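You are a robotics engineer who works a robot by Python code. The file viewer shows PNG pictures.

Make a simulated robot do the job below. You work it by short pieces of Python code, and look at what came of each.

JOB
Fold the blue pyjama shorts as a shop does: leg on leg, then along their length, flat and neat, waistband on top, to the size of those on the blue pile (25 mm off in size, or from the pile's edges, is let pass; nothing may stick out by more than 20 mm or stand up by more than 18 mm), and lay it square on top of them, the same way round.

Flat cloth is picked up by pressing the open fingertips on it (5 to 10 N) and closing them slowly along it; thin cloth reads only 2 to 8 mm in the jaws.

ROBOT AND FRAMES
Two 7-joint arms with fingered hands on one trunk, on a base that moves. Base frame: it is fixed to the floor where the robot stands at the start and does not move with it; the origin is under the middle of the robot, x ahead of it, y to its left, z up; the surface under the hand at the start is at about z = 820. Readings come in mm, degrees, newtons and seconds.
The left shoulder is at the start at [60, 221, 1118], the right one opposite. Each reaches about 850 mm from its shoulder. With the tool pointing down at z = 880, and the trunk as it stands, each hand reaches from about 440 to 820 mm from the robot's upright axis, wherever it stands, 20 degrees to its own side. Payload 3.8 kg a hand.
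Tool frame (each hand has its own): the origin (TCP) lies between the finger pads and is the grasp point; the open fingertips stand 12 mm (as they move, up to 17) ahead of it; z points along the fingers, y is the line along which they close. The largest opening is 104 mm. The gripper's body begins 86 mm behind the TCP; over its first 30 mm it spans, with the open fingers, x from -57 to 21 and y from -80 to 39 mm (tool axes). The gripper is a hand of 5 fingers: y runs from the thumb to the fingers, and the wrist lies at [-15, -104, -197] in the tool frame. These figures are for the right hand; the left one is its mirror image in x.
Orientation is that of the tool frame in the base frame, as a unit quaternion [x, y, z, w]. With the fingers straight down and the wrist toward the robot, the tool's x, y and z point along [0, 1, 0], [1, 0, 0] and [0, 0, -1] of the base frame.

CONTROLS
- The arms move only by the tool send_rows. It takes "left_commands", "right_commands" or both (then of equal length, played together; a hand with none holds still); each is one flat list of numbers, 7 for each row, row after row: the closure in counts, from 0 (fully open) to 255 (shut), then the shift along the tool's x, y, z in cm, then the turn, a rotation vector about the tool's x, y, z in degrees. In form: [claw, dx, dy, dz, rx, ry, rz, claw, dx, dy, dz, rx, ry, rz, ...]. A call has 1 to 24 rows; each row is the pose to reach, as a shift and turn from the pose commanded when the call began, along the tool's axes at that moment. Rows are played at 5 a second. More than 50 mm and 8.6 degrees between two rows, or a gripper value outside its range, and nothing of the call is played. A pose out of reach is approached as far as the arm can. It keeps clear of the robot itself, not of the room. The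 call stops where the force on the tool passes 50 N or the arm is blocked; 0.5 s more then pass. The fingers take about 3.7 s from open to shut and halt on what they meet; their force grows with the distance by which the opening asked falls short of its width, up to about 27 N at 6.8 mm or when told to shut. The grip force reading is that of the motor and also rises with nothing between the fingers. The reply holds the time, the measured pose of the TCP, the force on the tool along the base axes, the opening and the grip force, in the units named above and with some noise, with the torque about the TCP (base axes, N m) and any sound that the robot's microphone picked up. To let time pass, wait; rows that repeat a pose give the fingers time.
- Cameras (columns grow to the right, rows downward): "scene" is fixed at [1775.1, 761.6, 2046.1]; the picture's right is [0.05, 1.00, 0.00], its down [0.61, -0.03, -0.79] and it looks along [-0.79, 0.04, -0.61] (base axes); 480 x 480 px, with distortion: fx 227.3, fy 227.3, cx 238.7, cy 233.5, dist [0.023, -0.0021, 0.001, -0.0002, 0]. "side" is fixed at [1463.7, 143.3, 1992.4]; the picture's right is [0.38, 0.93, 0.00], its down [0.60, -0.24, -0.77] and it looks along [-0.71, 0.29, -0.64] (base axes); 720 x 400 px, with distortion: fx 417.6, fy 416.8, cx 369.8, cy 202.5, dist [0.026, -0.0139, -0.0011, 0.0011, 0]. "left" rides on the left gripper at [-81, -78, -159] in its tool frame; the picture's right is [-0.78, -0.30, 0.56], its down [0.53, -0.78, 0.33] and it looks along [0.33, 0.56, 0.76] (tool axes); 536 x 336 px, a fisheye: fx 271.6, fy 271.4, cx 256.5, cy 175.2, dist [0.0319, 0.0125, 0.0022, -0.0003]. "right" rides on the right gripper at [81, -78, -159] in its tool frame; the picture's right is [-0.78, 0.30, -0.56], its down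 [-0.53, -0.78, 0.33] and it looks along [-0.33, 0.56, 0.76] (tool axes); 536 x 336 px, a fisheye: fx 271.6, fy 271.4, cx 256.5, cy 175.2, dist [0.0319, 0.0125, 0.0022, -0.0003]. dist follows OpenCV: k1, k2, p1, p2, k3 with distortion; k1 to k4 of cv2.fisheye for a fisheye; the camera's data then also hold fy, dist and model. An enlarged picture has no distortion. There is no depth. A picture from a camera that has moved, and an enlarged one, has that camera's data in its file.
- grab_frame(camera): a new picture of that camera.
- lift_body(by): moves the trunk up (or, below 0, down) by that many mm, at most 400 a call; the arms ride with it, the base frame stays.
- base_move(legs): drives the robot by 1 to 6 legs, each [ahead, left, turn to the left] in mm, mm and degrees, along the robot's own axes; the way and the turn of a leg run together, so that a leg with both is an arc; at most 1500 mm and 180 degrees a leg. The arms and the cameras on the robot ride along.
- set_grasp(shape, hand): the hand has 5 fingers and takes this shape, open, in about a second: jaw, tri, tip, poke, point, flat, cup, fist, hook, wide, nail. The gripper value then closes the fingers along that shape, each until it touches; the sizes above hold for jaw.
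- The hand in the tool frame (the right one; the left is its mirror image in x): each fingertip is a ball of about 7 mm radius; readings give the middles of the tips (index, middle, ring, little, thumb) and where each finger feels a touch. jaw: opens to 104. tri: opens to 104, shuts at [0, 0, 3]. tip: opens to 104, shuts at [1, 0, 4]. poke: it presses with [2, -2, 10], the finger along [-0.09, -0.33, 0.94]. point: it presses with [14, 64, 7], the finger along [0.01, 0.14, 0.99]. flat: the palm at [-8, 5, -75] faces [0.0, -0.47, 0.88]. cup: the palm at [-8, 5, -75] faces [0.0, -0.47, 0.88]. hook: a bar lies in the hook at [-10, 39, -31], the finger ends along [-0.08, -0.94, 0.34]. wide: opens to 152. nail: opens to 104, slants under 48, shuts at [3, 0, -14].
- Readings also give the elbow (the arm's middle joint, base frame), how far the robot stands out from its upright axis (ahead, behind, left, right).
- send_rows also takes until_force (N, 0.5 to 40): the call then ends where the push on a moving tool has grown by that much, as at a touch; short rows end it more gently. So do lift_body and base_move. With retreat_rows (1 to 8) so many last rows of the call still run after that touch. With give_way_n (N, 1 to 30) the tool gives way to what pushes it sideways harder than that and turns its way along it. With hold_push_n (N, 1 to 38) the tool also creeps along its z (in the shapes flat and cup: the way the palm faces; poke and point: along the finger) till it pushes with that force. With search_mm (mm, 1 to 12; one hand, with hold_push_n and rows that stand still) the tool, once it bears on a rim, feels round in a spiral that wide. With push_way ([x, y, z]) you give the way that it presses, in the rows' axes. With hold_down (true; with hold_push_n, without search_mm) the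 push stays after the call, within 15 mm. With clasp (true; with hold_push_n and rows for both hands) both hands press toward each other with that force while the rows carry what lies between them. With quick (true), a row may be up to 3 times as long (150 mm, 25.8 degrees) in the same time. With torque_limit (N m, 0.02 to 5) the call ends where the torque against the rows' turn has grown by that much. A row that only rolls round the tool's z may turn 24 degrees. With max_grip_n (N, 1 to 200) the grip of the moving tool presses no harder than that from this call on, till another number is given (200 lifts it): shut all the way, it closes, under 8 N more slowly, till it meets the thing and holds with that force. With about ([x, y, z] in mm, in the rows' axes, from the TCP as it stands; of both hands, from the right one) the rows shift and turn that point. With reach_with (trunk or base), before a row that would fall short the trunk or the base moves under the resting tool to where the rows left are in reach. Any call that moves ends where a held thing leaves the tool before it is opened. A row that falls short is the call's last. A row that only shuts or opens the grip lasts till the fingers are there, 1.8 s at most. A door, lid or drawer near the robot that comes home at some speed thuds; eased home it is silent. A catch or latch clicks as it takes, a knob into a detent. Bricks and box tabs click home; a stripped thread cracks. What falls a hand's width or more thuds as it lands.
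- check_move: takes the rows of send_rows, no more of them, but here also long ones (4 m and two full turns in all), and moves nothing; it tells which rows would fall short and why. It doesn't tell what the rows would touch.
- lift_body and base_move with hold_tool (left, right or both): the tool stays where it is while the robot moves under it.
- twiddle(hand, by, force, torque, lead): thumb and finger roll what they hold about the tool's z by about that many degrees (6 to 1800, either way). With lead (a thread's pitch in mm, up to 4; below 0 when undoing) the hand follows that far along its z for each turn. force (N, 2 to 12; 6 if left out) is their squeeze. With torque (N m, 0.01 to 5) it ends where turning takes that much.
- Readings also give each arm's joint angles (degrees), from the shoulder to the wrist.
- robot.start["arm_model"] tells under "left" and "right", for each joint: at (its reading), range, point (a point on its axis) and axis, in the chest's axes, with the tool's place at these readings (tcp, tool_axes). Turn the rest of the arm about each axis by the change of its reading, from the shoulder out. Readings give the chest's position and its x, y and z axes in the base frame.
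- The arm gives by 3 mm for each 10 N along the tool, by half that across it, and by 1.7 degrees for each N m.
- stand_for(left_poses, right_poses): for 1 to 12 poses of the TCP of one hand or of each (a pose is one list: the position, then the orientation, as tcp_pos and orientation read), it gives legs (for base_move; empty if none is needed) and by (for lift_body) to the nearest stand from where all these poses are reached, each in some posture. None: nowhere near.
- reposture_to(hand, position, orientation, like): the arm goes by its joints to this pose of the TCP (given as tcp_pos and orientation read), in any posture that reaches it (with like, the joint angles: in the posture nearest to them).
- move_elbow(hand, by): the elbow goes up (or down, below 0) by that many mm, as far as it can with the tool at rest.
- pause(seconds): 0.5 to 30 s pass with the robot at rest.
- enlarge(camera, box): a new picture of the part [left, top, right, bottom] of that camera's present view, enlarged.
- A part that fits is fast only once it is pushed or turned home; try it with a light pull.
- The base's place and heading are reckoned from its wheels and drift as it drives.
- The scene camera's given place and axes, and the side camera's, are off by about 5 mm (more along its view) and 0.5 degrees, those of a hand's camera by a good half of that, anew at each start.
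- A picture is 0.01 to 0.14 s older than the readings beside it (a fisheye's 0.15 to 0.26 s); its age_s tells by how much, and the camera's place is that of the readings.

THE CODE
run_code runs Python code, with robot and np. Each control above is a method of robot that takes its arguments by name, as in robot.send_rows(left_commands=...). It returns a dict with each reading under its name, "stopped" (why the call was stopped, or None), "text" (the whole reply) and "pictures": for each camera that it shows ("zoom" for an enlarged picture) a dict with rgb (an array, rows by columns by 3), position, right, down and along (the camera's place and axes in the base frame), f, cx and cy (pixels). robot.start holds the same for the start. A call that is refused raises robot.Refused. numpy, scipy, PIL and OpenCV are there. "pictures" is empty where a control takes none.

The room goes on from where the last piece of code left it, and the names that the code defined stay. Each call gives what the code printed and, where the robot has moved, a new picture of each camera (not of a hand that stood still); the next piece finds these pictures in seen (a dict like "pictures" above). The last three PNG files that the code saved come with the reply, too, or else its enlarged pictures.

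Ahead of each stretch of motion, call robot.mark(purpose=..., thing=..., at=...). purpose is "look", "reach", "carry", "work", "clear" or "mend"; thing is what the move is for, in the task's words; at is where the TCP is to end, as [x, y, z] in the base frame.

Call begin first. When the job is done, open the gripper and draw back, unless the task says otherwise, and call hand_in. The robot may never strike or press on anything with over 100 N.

Request:
begin()

```text
The code runs in /workdir/runs/start0.
clock: 0.0
left_tcp_pos: [439.5, 141.4, 1043.6]
left_orientation: [0.706, 0.708, -0.003, -0.002]
left_ft_force: [0.0, 0.0, 0.0]
left_moment: [0.0, 0.0, 0.0]
left_width: 103.7
left_grasp_force: 0.1
left_shape: jaw
left_fingertips: [[-6.0, 57.1, 2.9], [11.1, 59.2, 3.4], [27.6, 59.9, -0.6], [43.0, 57.3, -19.5], [0.5, -59.5, 1.8]]
left_joint angles: [99.6, 56.9, -64.5, 131.7, 71.1, -97.7, 69.2]
left_elbow: [242.0, 451.1, 1129.3]
right_tcp_pos: [454.6, -215.9, 1131.5]
right_orientation: [0.707, 0.707, -0.003, -0.004]
right_ft_force: [0.0, 0.0, 0.0]
right_moment: [0.0, 0.0, 0.0]
right_width: 103.7
right_grasp_force: 0.1
right_shape: jaw
right_fingertips: [[6.1, 58.0, 3.3], [-10.9, 58.2, 3.9], [-28.3, 59.0, 0.2], [-43.3, 57.9, -19.4], [-0.1, -59.6, 2.1]]
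right_joint angles: [2.1, 125.0, 37.5, 120.3, 106.0, -67.7, 50.6]
right_elbow: [108.0, -450.0, 1294.9]
trunk travel left (down, up): [-198.0, 258.0]
robot x, y, heading: [1.2, 0.2, -0.3]
stands out: [530.0, 330.0, 520.0, 530.0]
chest position: [20.4, -0.1, 1124.5]
chest axes: [[0.9847, 0.0, -0.1742], [0.0, 1.0, 0.0], [0.1742, 0.0, 0.9847]]
at 0 s; pictures: scene, right, left, side
```

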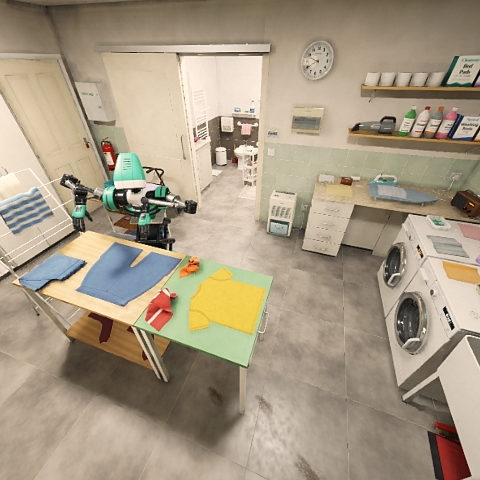

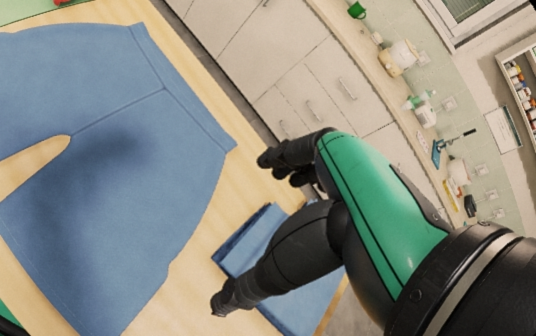

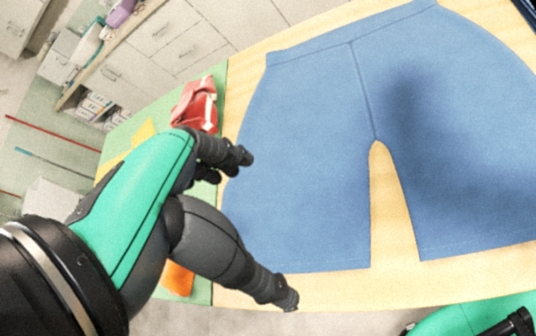

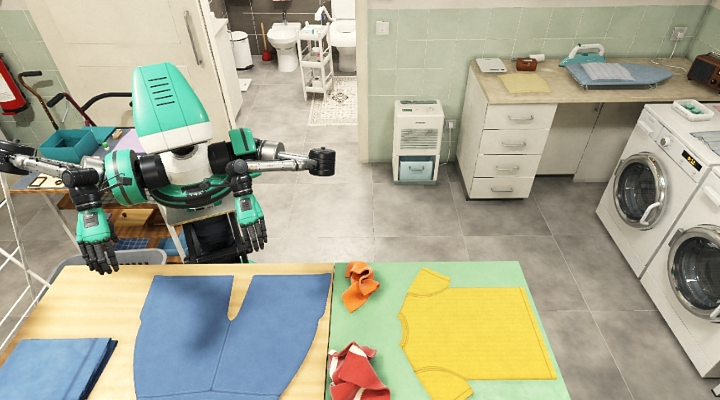

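```python
import json
print(robot.start.keys())
for k,v in robot.start['pictures'].items():
    print(k,{a:(b if a!='rgb' else b.shape) for a,b in v.items()})
print(robot.start['arm_model'])
z1=robot.enlarge(camera='scene',box=[0,215,200,335])
z2=robot.enlarge(camera='side',box=[0,250,180,400])
z3=robot.enlarge(camera='side',box=[120,250,350,400])
for z in (z1,z2,z3):
    print({a:(b if a!='rgb' else b.shape) for a,b in z['pictures']['zoom'].items()})
```

```text
dict_keys(['stopped', 'text', 'clock', 'left_tcp_pos', 'left_orientation', 'left_ft_force', 'left_moment', 'left_width', 'left_grasp_force', 'left_shape', 'left_fingertips', 'left_joint angles', 'left_elbow', 'right_tcp_pos', 'right_orientation', 'right_ft_force', 'right_moment', 'right_width', 'right_grasp_force', 'right_shape', 'right_fingertips', 'right_joint angles', 'right_elbow', 'trunk travel left (down, up)', 'robot x, y, heading', 'stands out', 'chest position', 'chest axes', 'pictures', 'arm_model'])
scene {'position': array([1775.1,  761.6, 2046.1]), 'right': array([0.0487, 0.9988, 0.    ]), 'down': array([ 0.6079, -0.0296, -0.7934]), 'along': array([-0.7925,  0.0386, -0.6086]), 'f': 227.3, 'cx': 238.7, 'cy': 233.5, 'fy': 227.3, 'dist': array([ 0.023 , -0.0021,  0.001 , -0.0002,  0.    ]), 'model': 'radial', 'age_s': 0.077, 'rgb': (480, 480, 3)}
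right {'position': array([ 378.9, -135.8, 1292.2]), 'right': array([ 0.302 , -0.7767,  0.5529]), 'down': array([-0.7795, -0.535 , -0.3258]), 'along': array([ 0.5489, -0.3325, -0.7669]), 'f': 271.6, 'cx': 256.5, 'cy': 175.2, 'fy': 271.4, 'dist': array([ 0.0319,  0.0125,  0.0022, -0.0003]), 'model': 'fisheye', 'age_s': 0.188, 'rgb': (336, 536, 3)}
left {'position': array([ 362.3,   61.1, 1203.8]), 'right': array([-0.2977, -0.7789, -0.552 ]), 'down': array([-0.7804,  0.5316, -0.3292]), 'along': array([ 0.5498,  0.3328, -0.7661]), 'f': 271.6, 'cx': 256.5, 'cy': 175.2, 'fy': 271.4, 'dist': array([ 0.0319,  0.0125,  0.0022, -0.0003]), 'model': 'fisheye', 'age_s': 0.194, 'rgb': (336, 536, 3)}
side {'position': array([1463.7,  143.3, 1992.4]), 'right': array([0.3753, 0.9269, 0.    ]), 'down': array([ 0.597 , -0.2417, -0.765 ]), 'along': array([-0.709 ,  0.2871, -0.6441]), 'f': 417.6, 'cx': 369.8, 'cy': 202.5, 'fy': 416.8, 'dist': array([ 0.026 , -0.0139, -0.0011,  0.0011,  0.    ]), 'model': 'radial', 'age_s': 0.09, 'rgb': (400, 720, 3)}
{'left': {'at': [99.56, 56.94, -64.53, 131.66, 71.1, -97.66, 69.17], 'range': [[-66.0, 170.0], [-23.0, 147.0], [-147.0, 147.0], [2.0, 144.0], [-164.0, 164.0], [-115.0, 115.0], [-172.0, 172.0]], 'point': [[39.7, 152.1, 0.2], [39.7, 221.1, 0.2], [86.8, 294.5, 8.2], [216.7, 451.3, 43.0], [257.3, 363.1, 92.6], [290.0, 156.8, 170.7], [330.0, 156.7, 133.0]], 'axis': [[0.0, -1.0, 0.0], [-0.1662, 0.0, 0.9861], [-0.5379, -0.8381, -0.0907], [0.5055, -0.2346, -0.8303], [-0.1466, 0.925, -0.3505], [-0.6407, -0.3588, -0.6788], [-0.7274, 0.0007, 0.6862]], 'slides': [False, False, False, False, False, False, False], 'tcp': [426.1, 141.5, -6.1], 'tool_axes': [[-0.0018, 1.0, -0.003], [0.9858, 0.0022, 0.168], [0.168, -0.0026, -0.9858]]}, 'right': {'at': [2.12, 124.95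, 37.5, 120.34, 105.96, -67.7, 50.6], 'range': [[-66.0, 170.0], [-23.0, 147.0], [-147.0, 147.0], [2.0, 144.0], [-164.0, 164.0], [-115.0, 115.0], [-172.0, 172.0]], 'point': [[39.7, -152.1, 0.2], [39.7, -221.1, 0.2], [37.8, -292.9, 50.4], [56.4, -450.1, 183.0], [138.7, -390.8, 223.0], [290.1, -231.3, 260.2], [330.0, -231.2, 222.3]], 'axis': [[0.0, -1.0, 0.0], [-0.9993, 0.0, -0.0371], [-0.0213, -0.8196, 0.5725], [-0.6325, 0.4545, 0.6272], [0.679, 0.715, 0.1666], [0.5322, -0.6357, 0.5591], [0.7255, 0.0021, -0.6882]], 'slides': [False, False, False, False, False, False, False], 'tcp': [425.7, -215.8, 82.9], 'tool_axes': [[-0.0007, 1.0, 0.0023], [0.9863, 0.0003, 0.1652], [0.1652, 0.0024, -0.9863]]}}
{'position': array([1775.1,  761.6, 2046.1]), 'right': array([0.0487, 0.9988, 0.    ]), 'down': array([ 0.6079, -0.0296, -0.7934]), 'along': array([-0.7925,  0.0386, -0.6086]), 'f': 559.4, 'cx': 574.5, 'cy': 138.6, 'age_s': 0.077, 'rgb': (480, 480, 3)}
{'position': array([1463.7,  143.3, 1992.4]), 'right': array([0.3753, 0.9269, 0.    ]), 'down': array([ 0.597 , -0.2417, -0.765 ]), 'along': array([-0.709 ,  0.2871, -0.6441]), 'f': 1114.4, 'cx': 981.5, 'cy': -126.7, 'age_s': 0.09, 'rgb': (399, 720, 3)}
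{'position': array([1463.7,  143.3, 1992.4]), 'right': array([0.3753, 0.9269, 0.    ]), 'down': array([ 0.597 , -0.2417, -0.765 ]), 'along': array([-0.709 ,  0.2871, -0.6441]), 'f': 1111.3, 'cx': 716.8, 'cy': -126.4, 'age_s': 0.09, 'rgb': (399, 720, 3)}
at 0 s; pictures: 002_zoom.png, 003_zoom.png, 004_zoom.png
```

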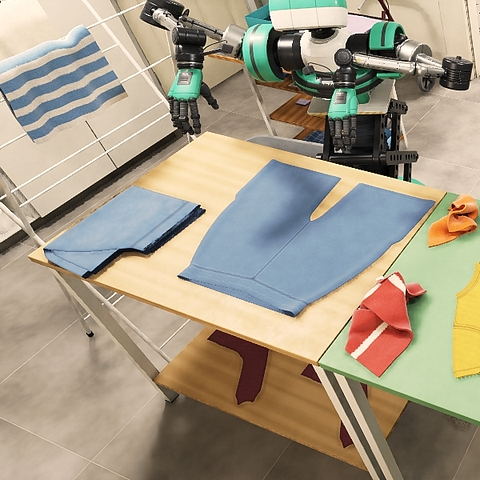

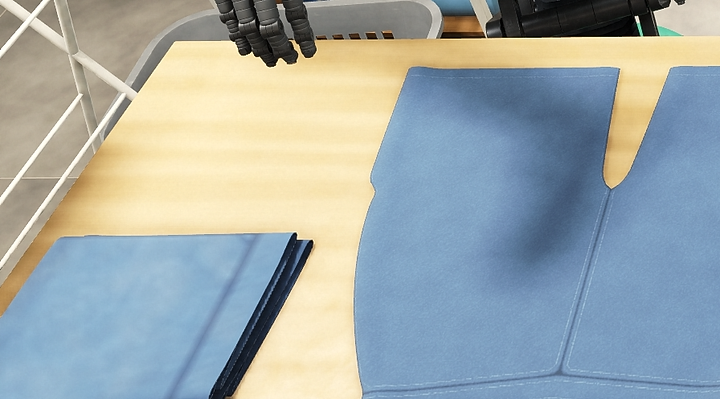

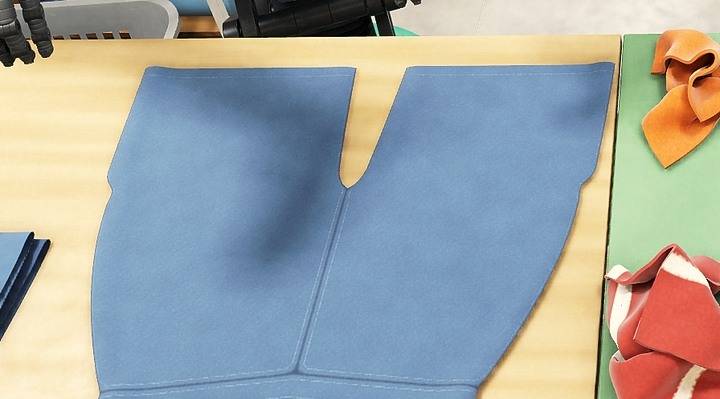

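```python
import cv2
from PIL import Image, ImageDraw
from scipy.spatial.transform import Rotation as Rot
def proj(cam,P):
    P=np.asarray(P,float); d=P-cam['position']
    x=d@cam['right']; y=d@cam['down']; z=d@cam['along']
    f=cam['f']; fy=cam.get('fy',f); m=cam.get('model')
    if m=='fisheye':
        r=np.hypot(x,y); th=np.arctan2(r,z); k=cam['dist']
        td=th*(1+k[0]*th**2+k[1]*th**4+k[2]*th**6+k[3]*th**8)
        s=td/np.maximum(r,1e-9); a=x*s;b=y*s
    else:
        a=x/z;b=y/z
        if m=='radial':
            k1,k2,p1,p2,k3=cam['dist']; r2=a*a+b*b; q=1+k1*r2+k2*r2**2+k3*r2**3
            a,b=a*q+2*p1*a*b+p2*(r2+2*a*a), b*q+p1*(r2+2*b*b)+2*p2*a*b
    return np.stack([f*a+cam['cx'],fy*b+cam['cy']],-1)
def ray(cam,u,v):
    f=cam['f']; fy=cam.get('fy',f); m=cam.get('model')
    K=np.array([[f,0,cam['cx']],[0,fy,cam['cy']],[0,0,1]]); p=np.array([[[u,v]]],float)
    if m=='fisheye': a,b=cv2.fisheye.undistortPoints(p,K,np.array(cam['dist'],float))[0,0]
    elif m=='radial': a,b=cv2.undistortPoints(p,K,np.array(cam['dist'],float))[0,0]
    else: a,b=(u-cam['cx'])/f,(v-cam['cy'])/fy
    d=a*cam['right']+b*cam['down']+cam['along']; return d/np.linalg.norm(d)
def hit(cam,u,v,z):
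    d=ray(cam,u,v); return cam['position']+d*(z-cam['position'][2])/d[2]
def top(cam,z,xr=(250,1000),yr=(-650,450),s=1.0,name=None,grid=50):
    # view: up = +x, left = +y
    H=int((xr[1]-xr[0])*s); W=int((yr[1]-yr[0])*s)
    X=xr[1]-(np.arange(H)+.5)/s; Y=yr[1]-(np.arange(W)+.5)/s
    P=np.stack([np.repeat(X[:,None],W,1),np.repeat(Y[None],H,0),np.full((H,W),z,float)],-1)
    uv=proj(cam,P).astype(np.float32)
    im=cv2.remap(np.ascontiguousarray(cam['rgb']),uv[...,0],uv[...,1],cv2.INTER_CUBIC)
    raw=im.copy()
    if grid:
        ov=im.copy()
        for x in range(int(np.ceil(xr[0]/grid))*grid,int(xr[1]),grid):
            r=int((xr[1]-x)*s); cv2.line(ov,(0,r),(W,r),(255,0,0),1)
        for y in range(int(np.ceil(yr[0]/grid))*grid,int(yr[1]),grid):
            c=int((yr[1]-y)*s); cv2.line(ov,(c,0),(c,H),(255,0,0),1)
        im=cv2.addWeighted(im,.75,ov,.25,0)
        for x in range(int(np.ceil(xr[0]/grid))*grid,int(xr[1]),grid):
            r=int((xr[1]-x)*s); cv2.putText(im,str(x),(2,r-2),0,.4,(255,0,0),1)
        for y in range(int(np.ceil(yr[0]/grid))*grid,int(yr[1]),grid):
            c=int((yr[1]-y)*s); cv2.putText(im,str(y),(c+2,12),0,.4,(255,0,0),1)
    if name: Image.fromarray(im).save(name)
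    return raw
S=robot.start['pictures']
top(z1['pictures']['zoom'],822,xr=(150,1100),yr=(-650,550),name='a.png')
top(S['side'],822,xr=(150,1100),yr=(-650,550),name='b.png')
top(S['right'],822,xr=(150,1100),yr=(-650,550),name='c.png')
```

```text
at 0 s; pictures: a.png, b.png, c.png
```

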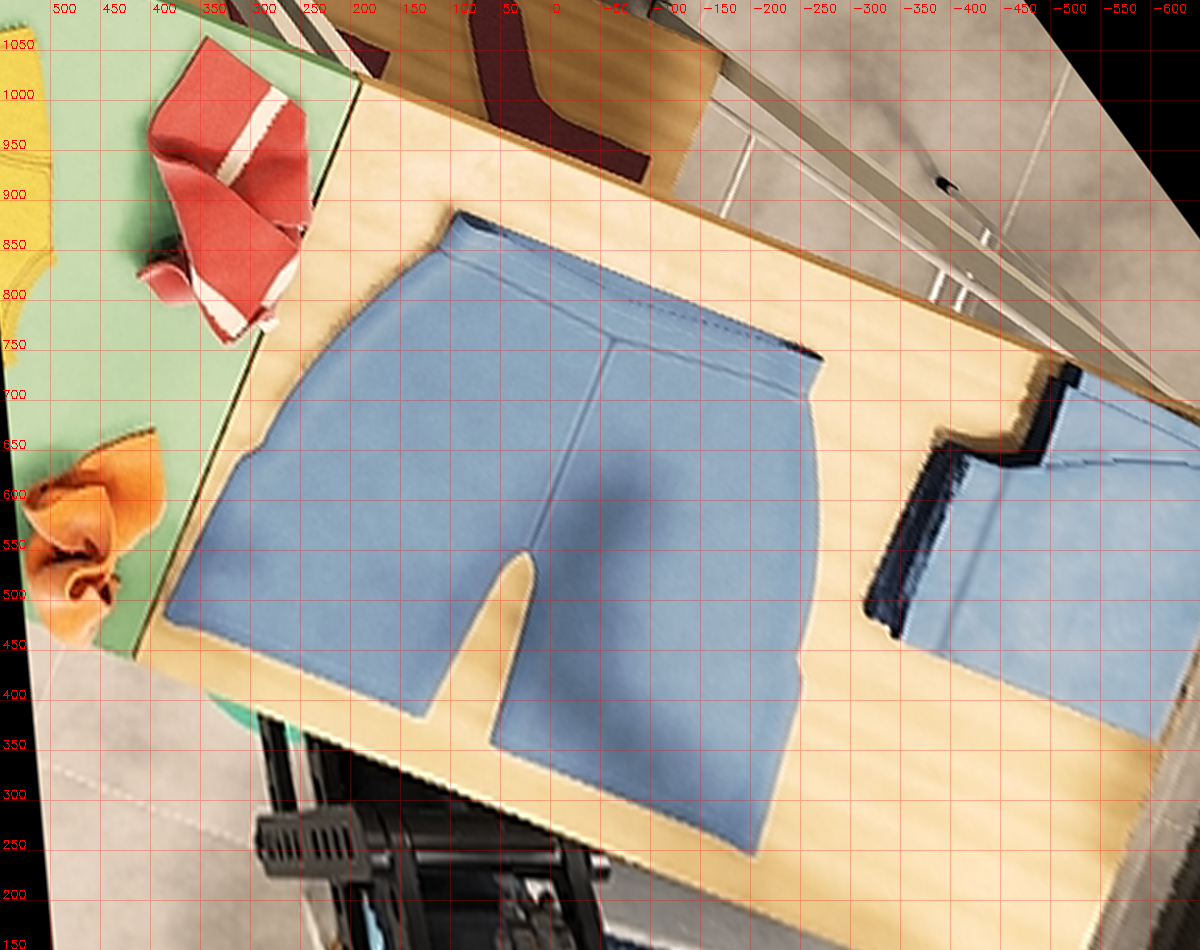

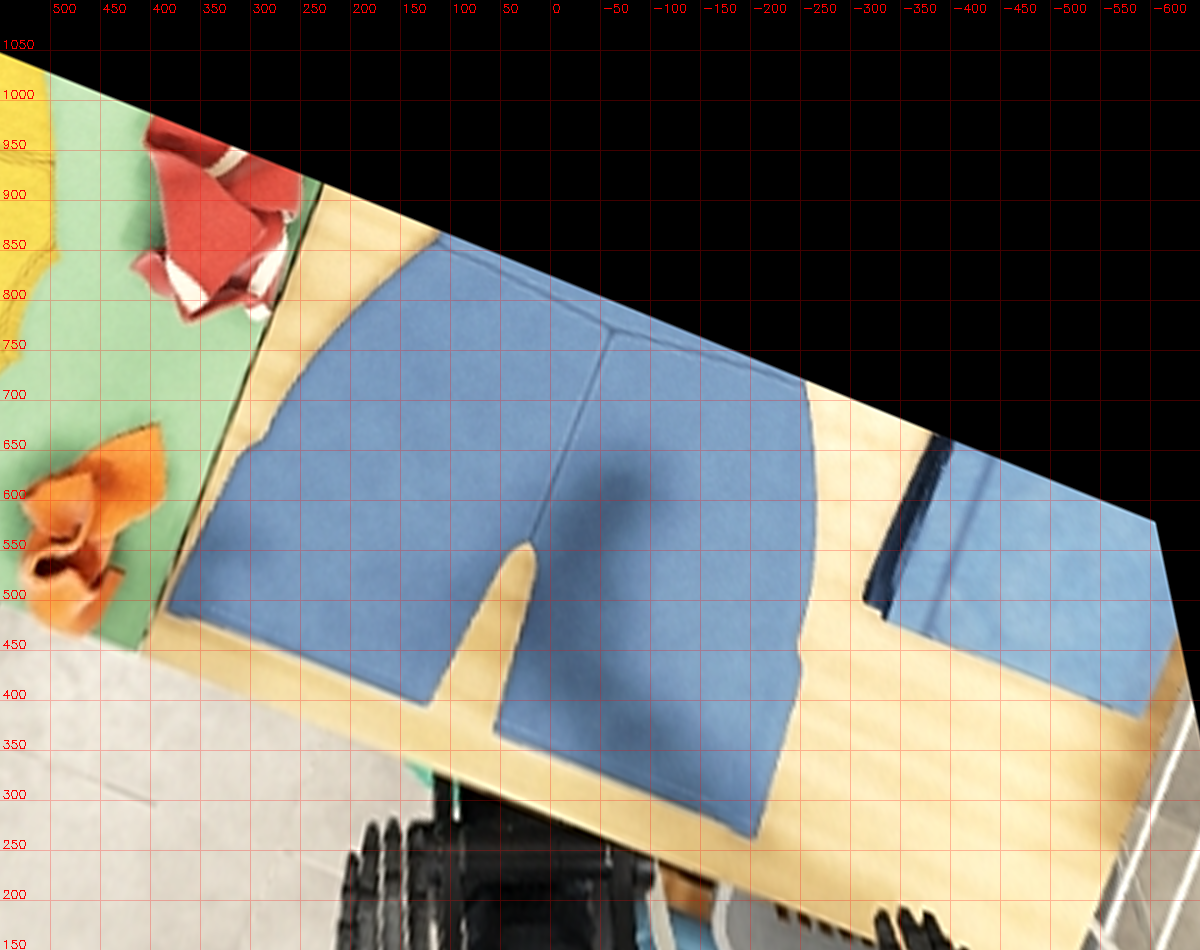

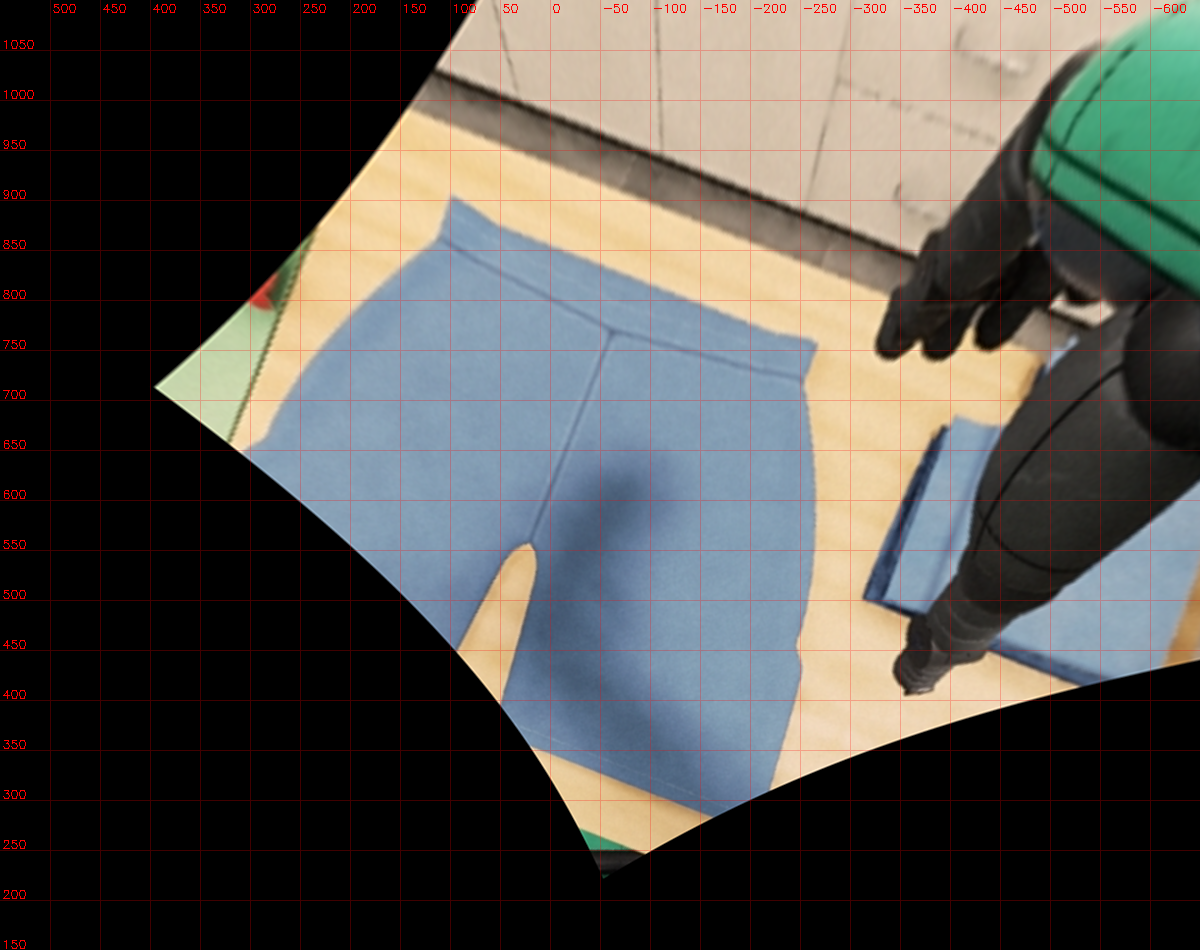

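```python
zp=robot.enlarge(camera='scene',box=[12,235,92,315])['pictures']['zoom']
zp2=robot.enlarge(camera='side',box=[0,330,126,400])['pictures']['zoom']
zp3=robot.enlarge(camera='right',box=[190,190,370,336])['pictures']['zoom']
```

```text
at 0 s; pictures: 005_zoom.png, 006_zoom.png, 007_zoom.png
```

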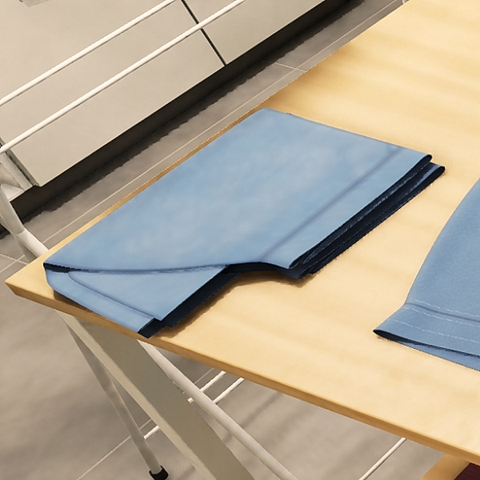

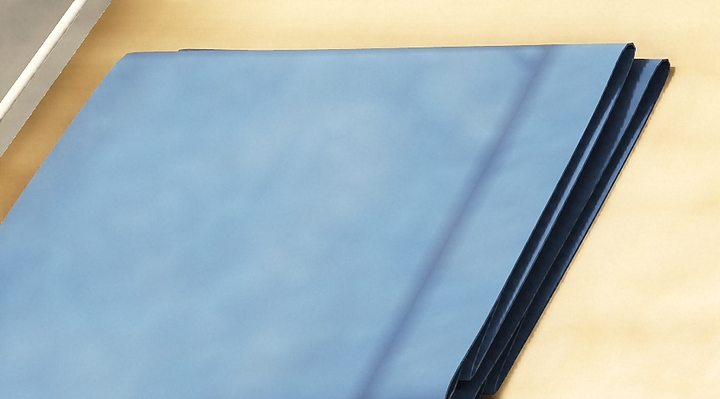

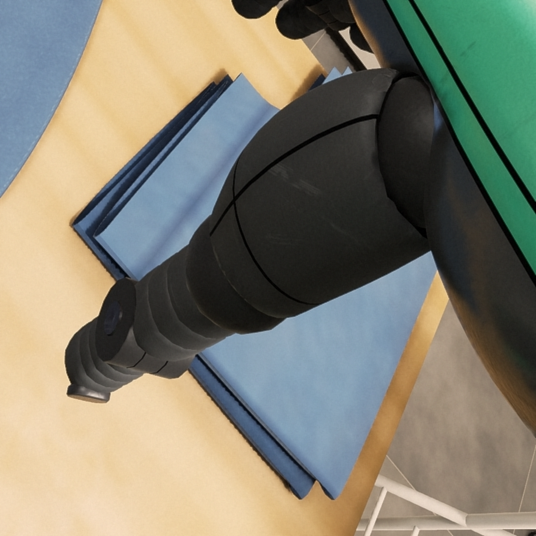

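```python
def tri(obs):
    A=np.zeros((3,3));b=np.zeros(3)
    for cam,u,v in obs:
        d=ray(cam,u,v); M=np.eye(3)-np.outer(d,d); A+=M; b+=M@cam['position']
    p=np.linalg.solve(A,b)
    res=[np.linalg.norm(np.cross(p-c['position'],ray(c,u,v))) for c,u,v in obs]
    return np.round(p,1),np.round(res,1)
Z1=z1['pictures']['zoom'];Z2=z2['pictures']['zoom'];Z3=z3['pictures']['zoom']
print('pile top near-left',tri([(zp,431,155),(zp2,633,44),(zp3,95,236)]))
print('pile top near-right',tri([(zp,262,108),(zp2,127,53),(zp3,333,499)]))
print('pile low near-left',tri([(zp,444,167),(zp2,668,60),(zp3,72,225)]))
print('pile top far-left',tri([(zp,287,267),(zp3,241,74)]))
# table edge direction
a=hit(Z3,30,39,820);b=hit(Z3,615,35,820); print(a,b,np.degrees(np.arctan2(*(b-a)[:2])))
a=hit(S['side'],68,265,820);b=hit(S['side'],515,261,820); print(a,b,np.degrees(np.arctan2(*(b-a)[:2])))
print('crotch',tri([(Z3,347,188),(S['right'],70,136),(S['left'],378,140)]))
print('seam top',tri([(Z3,300,372),(S['right'],164,89),(S['left'],351,41)]))
print('hem inner L',tri([(Z3,407,67),(S['left'],370,268)]))
print('hem inner R',tri([(Z3,356,68),(S['left'],421,262)]))
```

```text
pile top near-left (array([ 494. , -321.7,  844.9]), array([6. , 5.6, 1.9]))
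pile top near-right (array([ 405.7, -568. ,  853.4]), array([5.6, 5.6, 0.8]))
pile low near-left (array([ 498. , -310.2,  827.9]), array([5.6, 5.3, 1.4]))
pile top far-left (array([ 667.3, -393.3,  848. ]), array([0.7, 0.7]))
[ 145.70385802 -354.31881968  820.        ] [444.26264414 402.69252666 820.        ] 21.523851162049645
[  89.11166272 -496.83926729  820.        ] [ 690.35986403 1039.45853683  820.        ] 21.373474527851407
crotch (array([559.1,  19.6, 823. ]), array([1.9, 2.7, 3.3]))
seam top (array([771.4, -61.9, 820.6]), array([4.7, 4.3, 6. ]))
hem inner L (array([401.6, 121. , 828.6]), array([2.4, 2.4]))
hem inner R (array([376.6,  57.5, 828.2]), array([1.8, 1.8]))
at 0 s; pictures: none, as the robot has not moved
```

```python
TH=np.radians(21.5)
U=np.array([np.cos(TH),-np.sin(TH),0]); V=np.array([np.sin(TH),np.cos(TH),0]); Zv=np.array([0,0,1.])
def T2B(u,v,z): return u*U+v*V+z*Zv
def B2T(p): p=np.asarray(p,float); return np.array([p@U,p@V,p[2]])
def topT(cam,z,ur=(230,900),vr=(-480,600),s=1.0,name=None,grid=50,pts=None):
    H=int((ur[1]-ur[0])*s); W=int((vr[1]-vr[0])*s)
    X=ur[1]-(np.arange(H)+.5)/s; Y=vr[1]-(np.arange(W)+.5)/s
    P=X[:,None,None]*U+Y[None,:,None]*V+z*Zv
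    uv=proj(cam,P).astype(np.float32)
    im=cv2.remap(np.ascontiguousarray(cam['rgb']),uv[...,0],uv[...,1],cv2.INTER_CUBIC)
    if grid:
        ov=im.copy()
        for x in range(int(np.ceil(ur[0]/grid))*grid,int(ur[1]),grid):
            r=int((ur[1]-x)*s); cv2.line(ov,(0,r),(W,r),(255,0,0),1)
        for y in range(int(np.ceil(vr[0]/grid))*grid,int(vr[1]),grid):
            c=int((vr[1]-y)*s); cv2.line(ov,(c,0),(c,H),(255,0,0),1)
        im=cv2.addWeighted(im,.75,ov,.25,0)
        for x in range(int(np.ceil(ur[0]/grid))*grid,int(ur[1]),grid):
            r=int((ur[1]-x)*s); cv2.putText(im,str(x),(2,r-2),0,.4,(255,0,0),1)
        for y in range(int(np.ceil(vr[0]/grid))*grid,int(vr[1]),grid):
            c=int((vr[1]-y)*s); cv2.putText(im,str(y),(c+2,12),0,.4,(255,0,0),1)
    if pts is not None:
        for p in pts: cv2.circle(im,(int((vr[1]-p[1])*s),int((ur[1]-p[0])*s)),3,(255,255,0),-1)
    if name: Image.fromarray(im).save(name)
    return im
topT(Z1,822,name='a.png',s=1.2)
topT(S['side'],822,name='b.png',s=1.2)
a=topT(zp,848,ur=(520,900),vr=(-450,-60),s=1.6); b=topT(zp3,848,ur=(520,900),vr=(-450,-60),s=1.6)
Image.fromarray(np.hstack([a,b])).save('c.png')
```

```text
at 0 s; pictures: a.png, b.png, c.png
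```

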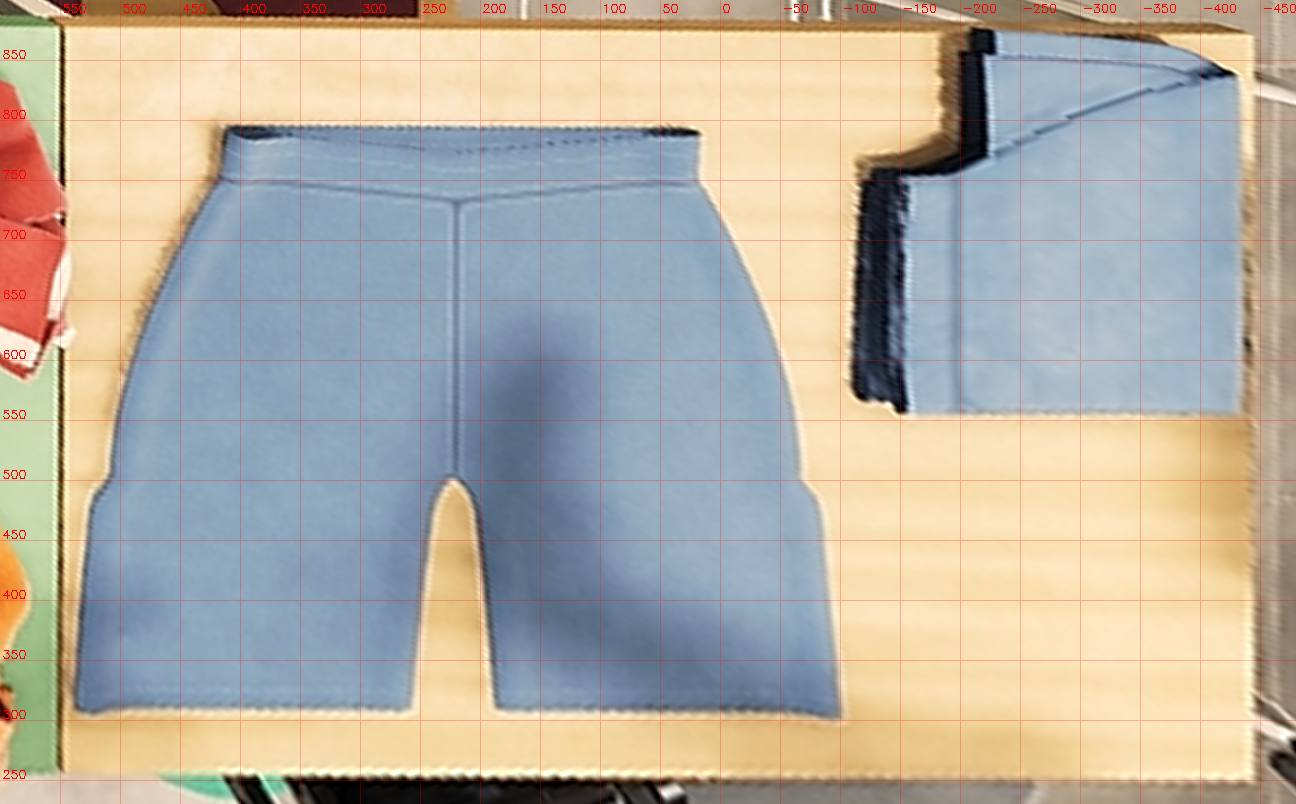

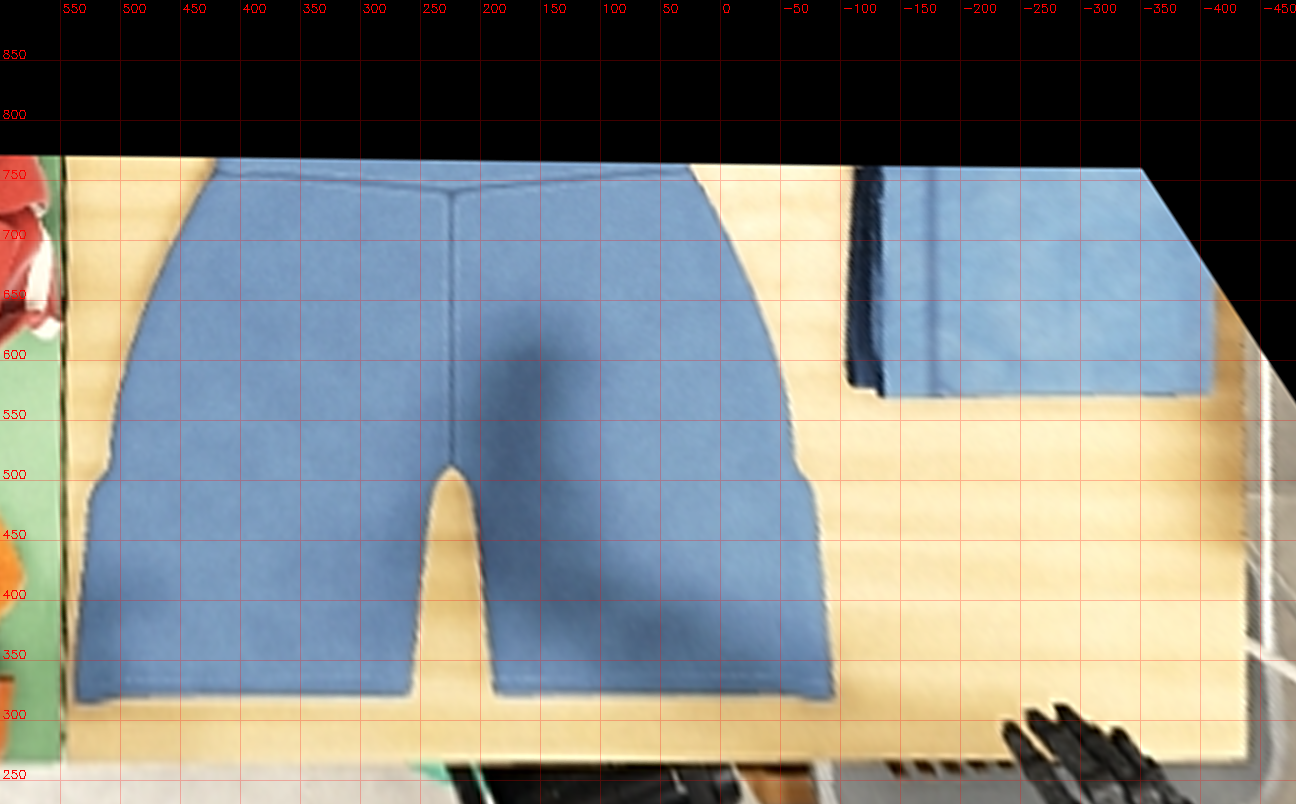

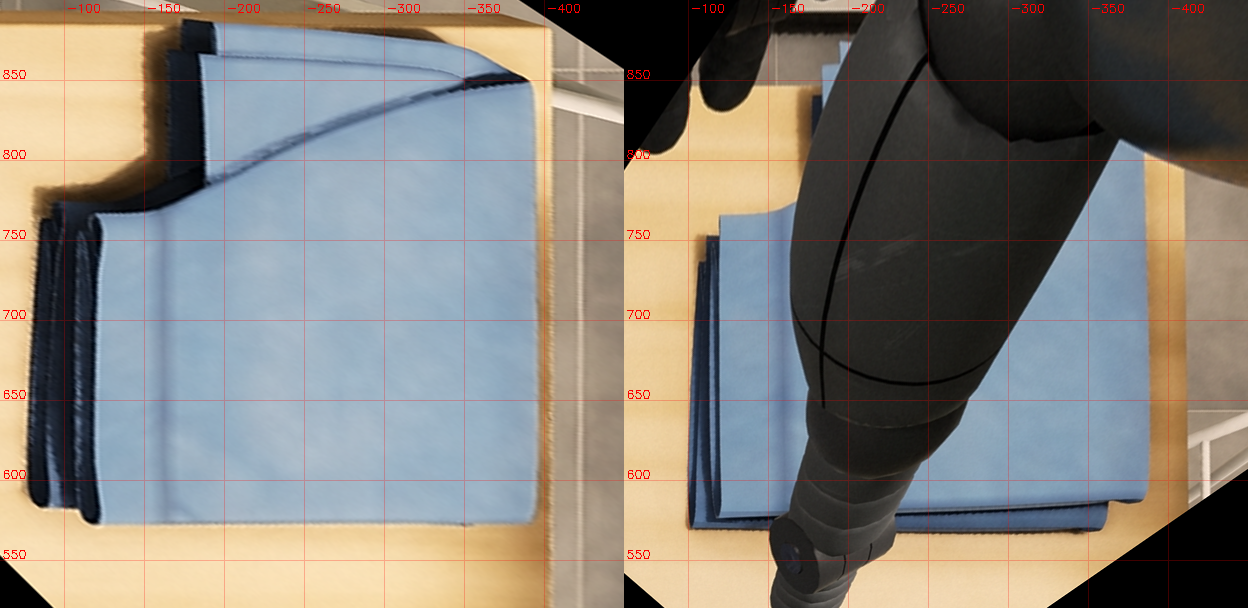

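```python
za=robot.enlarge(camera='side',box=[0,120,330,300])['pictures']['zoom']
zb=robot.enlarge(camera='scene',box=[50,140,220,290])['pictures']['zoom']
zc=robot.enlarge(camera='scene',box=[0,260,280,420])['pictures']['zoom']
```

```text
at 0 s; pictures: 008_zoom.png, 009_zoom.png, 010_zoom.png
```

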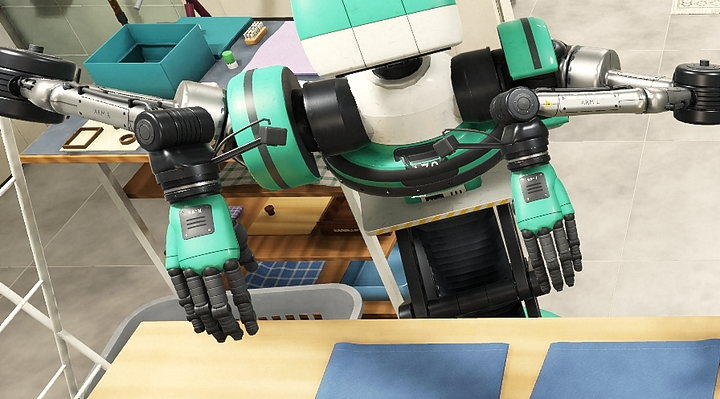

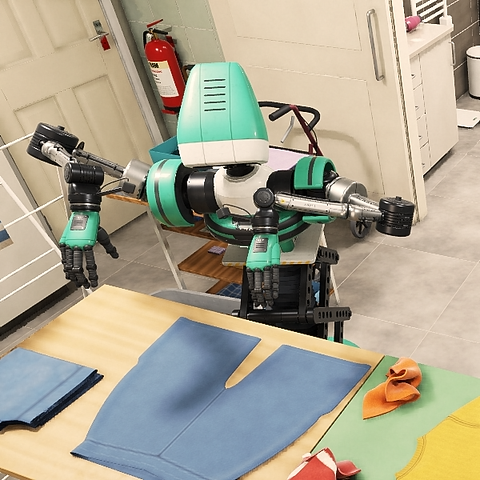

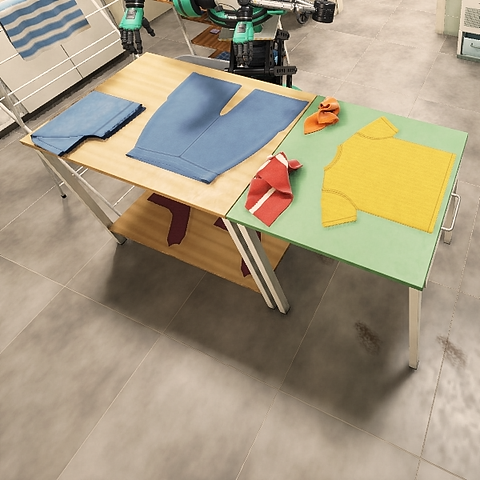

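```python
zl=robot.enlarge(camera='left',box=[330,230,536,336])['pictures']['zoom']
zd=robot.enlarge(camera='side',box=[150,200,290,280])['pictures']['zoom']
ze=robot.enlarge(camera='scene',box=[95,195,185,265])['pictures']['zoom']
for nm,(c,u,v) in dict(basketR=(za,360,300),basketTop=(za,300,287),basketL=(za,150,303),basketL2=(za,85,390),basket_b=(zb,165,290),basket_b2=(zb,240,300)).items():
    print(nm,[np.round(B2T(hit(c,u,v,z))[:2]).tolist() for z in (200,300,400,500,600)])
```

```text
basketR [[-351.0, -490.0], [-259.0, -425.0], [-166.0, -361.0], [-73.0, -296.0], [19.0, -231.0]]
basketTop [[-400.0, -667.0], [-304.0, -592.0], [-209.0, -518.0], [-114.0, -443.0], [-18.0, -369.0]]
basketL [[-346.0, -1036.0], [-254.0, -941.0], [-161.0, -846.0], [-69.0, -751.0], [23.0, -655.0]]
basketL2 [[-67.0, -1041.0], [10.0, -946.0], [87.0, -850.0], [163.0, -755.0], [240.0, -660.0]]
basket_b [[-374.0, -1052.0], [-280.0, -921.0], [-185.0, -790.0], [-90.0, -660.0], [4.0, -529.0]]
basket_b2 [[-424.0, -669.0], [-326.0, -559.0], [-229.0, -450.0], [-132.0, -340.0], [-34.0, -230.0]]
at 0 s; pictures: 011_zoom.png, 012_zoom.png, 013_zoom.png
```

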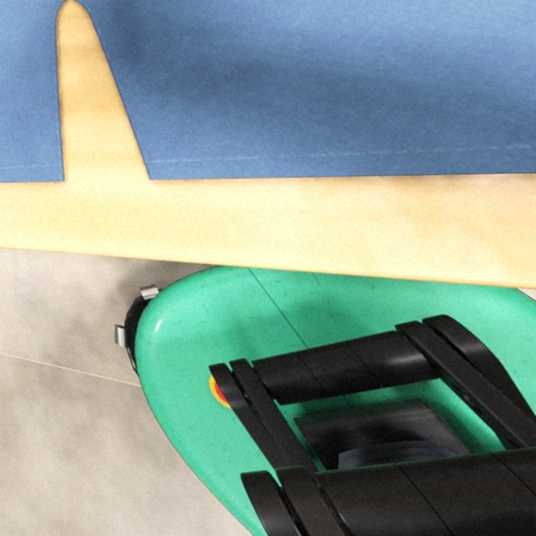

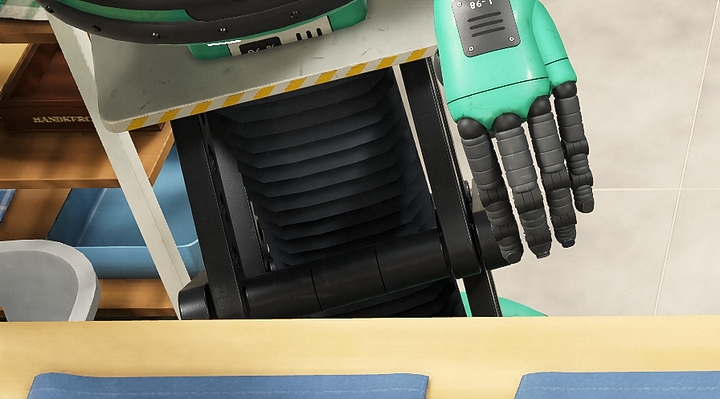

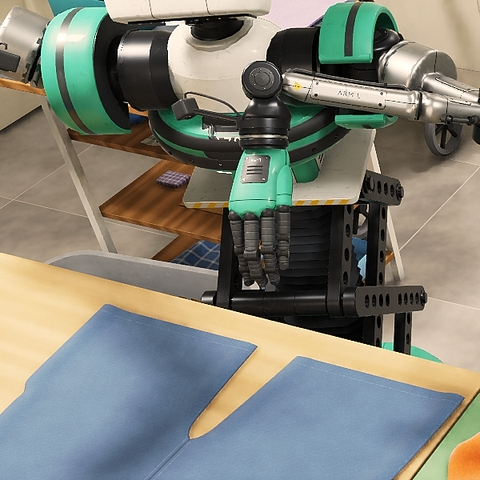

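```python
for nm,(c,u,v) in dict(wheel=(zl,118,335),corner=(zl,137,335),front=(zl,215,267),side=(zl,250,534),sideb=(zl,170,440),fr=(zl,525,290),bar=(zl,250,365),bar2=(zl,430,320),barU=(zl,245,475),barU2=(zl,535,450)).items():
    print(nm,[np.round((hit(c,u,v,z))[:2]).tolist() for z in (100,200,300,400,500,600,700)])
print('bar left end',tri([(zd,490,232),(ze,363,300)]), 'right end',tri([(zd,185,300),(ze,205,298)]))
print('plate',tri([(zd,105,130),(ze,183,205)]))
print('green',[np.round((hit(zd,545,315,z))[:2]).tolist() for z in (100,200,300,400)],[np.round((hit(ze,440,360,z))[:2]).tolist() for z in (100,200,300,400)])
def Rtool(yaw,pitch=0,roll=0):
    # yaw: direction of tool y in TABLE frame (deg, ccw from +u). pitch>0: fingers lean toward +y(tool). roll>0: fingers lean toward +x(tool)
    a=np.radians(yaw); y=np.cos(a)*U+np.sin(a)*V; z=-Zv; x=np.cross(y,z)
    R=np.stack([x,y,z],1)
    return R@Rot.from_euler('x',-pitch,degrees=True).as_matrix()@Rot.from_euler('y',roll,degrees=True).as_matrix()
def pose(u,v,z,yaw,pitch=0,roll=0):
    return list(map(float,T2B(u,v,z)))+list(map(float,Rot.from_matrix(Rtool(yaw,pitch,roll)).as_quat()))
def sf(L,R):
    kw={}
    if L: kw['left_poses']=L
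    if R: kw['right_poses']=R
    try:
        r=robot.stand_for(**kw); return r['text'] if r else None
    except robot.Refused as e: return str(e)
print(sf([pose(830,-380,860,-70)],[pose(610,-380,860,-30)]))
print(sf([pose(610,-380,860,-50)],[pose(830,-380,860,0)]))
print(sf([pose(360,-70,830,-90)],[pose(770,40,830,0)]))
print(sf([pose(770,40,830,-60),pose(770,400,830,-60)],[pose(360,-70,830,0),pose(360,510,830,60)]))
```

```text
wheel [[153.0, 291.0], [172.0, 270.0], [191.0, 249.0], [210.0, 228.0], [229.0, 208.0], [248.0, 187.0], [267.0, 166.0]]
corner [[145.0, 253.0], [164.0, 236.0], [184.0, 219.0], [204.0, 201.0], [224.0, 184.0], [243.0, 166.0], [263.0, 149.0]]
front [[217.0, 40.0], [230.0, 42.0], [243.0, 44.0], [256.0, 46.0], [269.0, 48.0], [283.0, 50.0], [296.0, 52.0]]
side [[-143.0, 245.0], [-97.0, 229.0], [-51.0, 212.0], [-6.0, 195.0], [40.0, 179.0], [86.0, 162.0], [132.0, 145.0]]
sideb [[-18.0, 295.0], [17.0, 274.0], [51.0, 253.0], [86.0, 232.0], [120.0, 210.0], [154.0, 189.0], [189.0, 168.0]]
fr [[80.0, -316.0], [105.0, -282.0], [131.0, -248.0], [157.0, -214.0], [182.0, -179.0], [208.0, -145.0], [233.0, -111.0]]
bar [[62.0, 90.0], [89.0, 88.0], [117.0, 85.0], [144.0, 82.0], [171.0, 80.0], [198.0, 77.0], [225.0, 74.0]]
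bar2 [[70.0, -189.0], [96.0, -167.0], [123.0, -144.0], [149.0, -121.0], [176.0, -99.0], [202.0, -76.0], [229.0, -53.0]]
barU [[-75.0, 202.0], [-35.0, 189.0], [4.0, 177.0], [44.0, 164.0], [84.0, 151.0], [123.0, 138.0], [163.0, 125.0]]
barU2 [[-85.0, -175.0], [-44.0, -153.0], [-4.0, -132.0], [37.0, -110.0], [77.0, -89.0], [118.0, -68.0], [158.0, -46.0]]
bar left end (array([ 66.2, 123.2, 661.6]), array([6.2, 6.2])) right end (array([ 113.2, -120.9,  718. ]), array([3.2, 3.2]))
plate (array([  48. , -138.3,  862.5]), array([6.4, 6.4]))
green [[-347.0, 151.0], [-251.0, 150.0], [-155.0, 150.0], [-60.0, 150.0]] [[-407.0, 92.0], [-294.0, 127.0], [-182.0, 161.0], [-70.0, 196.0]]
legs: None
by: None
legs: [[75.0, -150.0, 0.0], [0.0, 0.0, -15.0]]
by: 0.0
legs: [[75.0, 0.0, 0.0]]
by: 0.0
legs: None
by: None
at 0 s; pictures: scene, side
```

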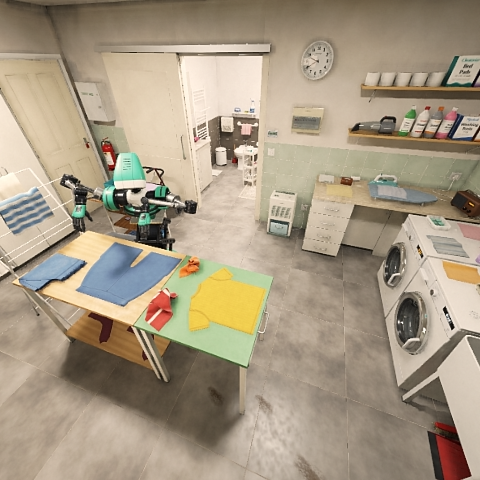

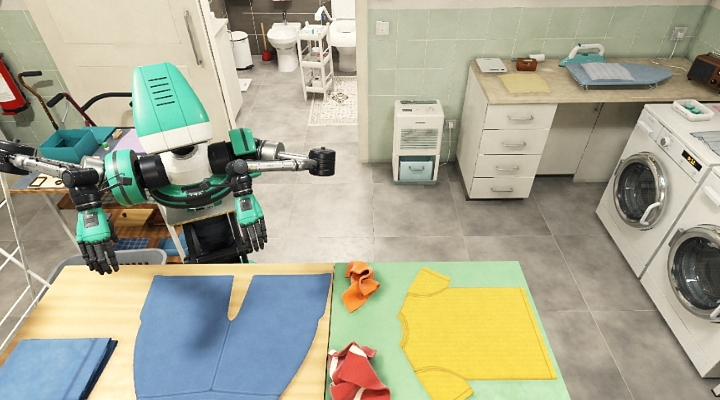

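```python
zf=robot.enlarge(camera='scene',box=[70,268,140,312])['pictures']['zoom']
zg=robot.enlarge(camera='right',box=[0,180,230,336])['pictures']['zoom']
zh=robot.enlarge(camera='scene',box=[0,150,130,300])['pictures']['zoom']
```

```text
at 0 s; pictures: 019_zoom.png, 020_zoom.png, 021_zoom.png
```

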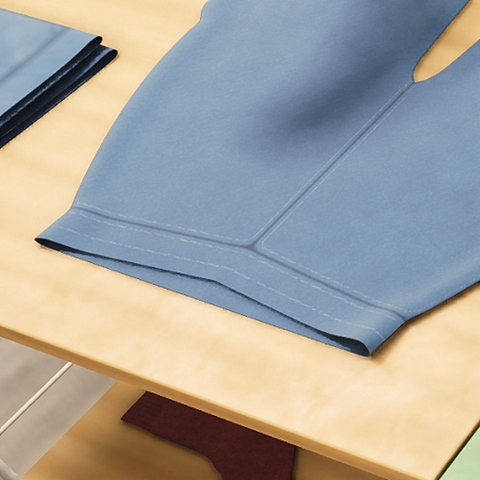

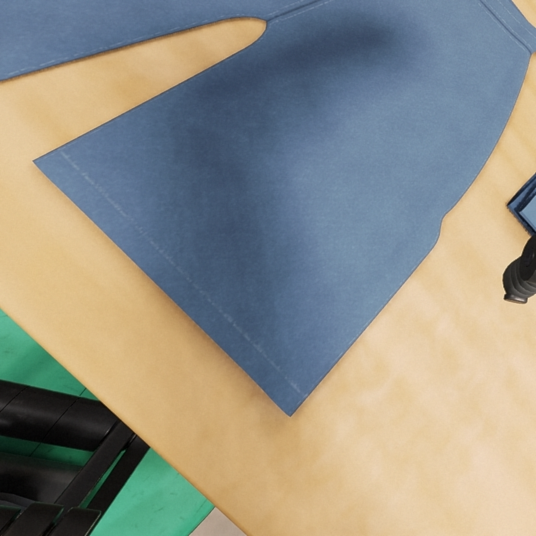

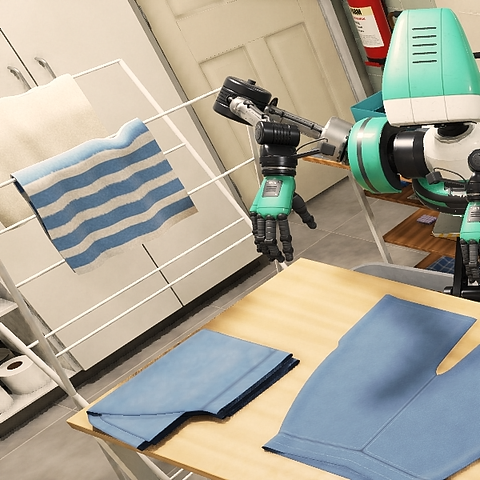

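```python
zi=robot.enlarge(camera='scene',box=[110,310,190,390])['pictures']['zoom']
zj=robot.enlarge(camera='scene',box=[20,280,110,360])['pictures']['zoom']
zk=robot.enlarge(camera='side',box=[0,170,120,370])['pictures']['zoom']
```

```text
at 0 s; pictures: 022_zoom.png, 023_zoom.png, 024_zoom.png
```

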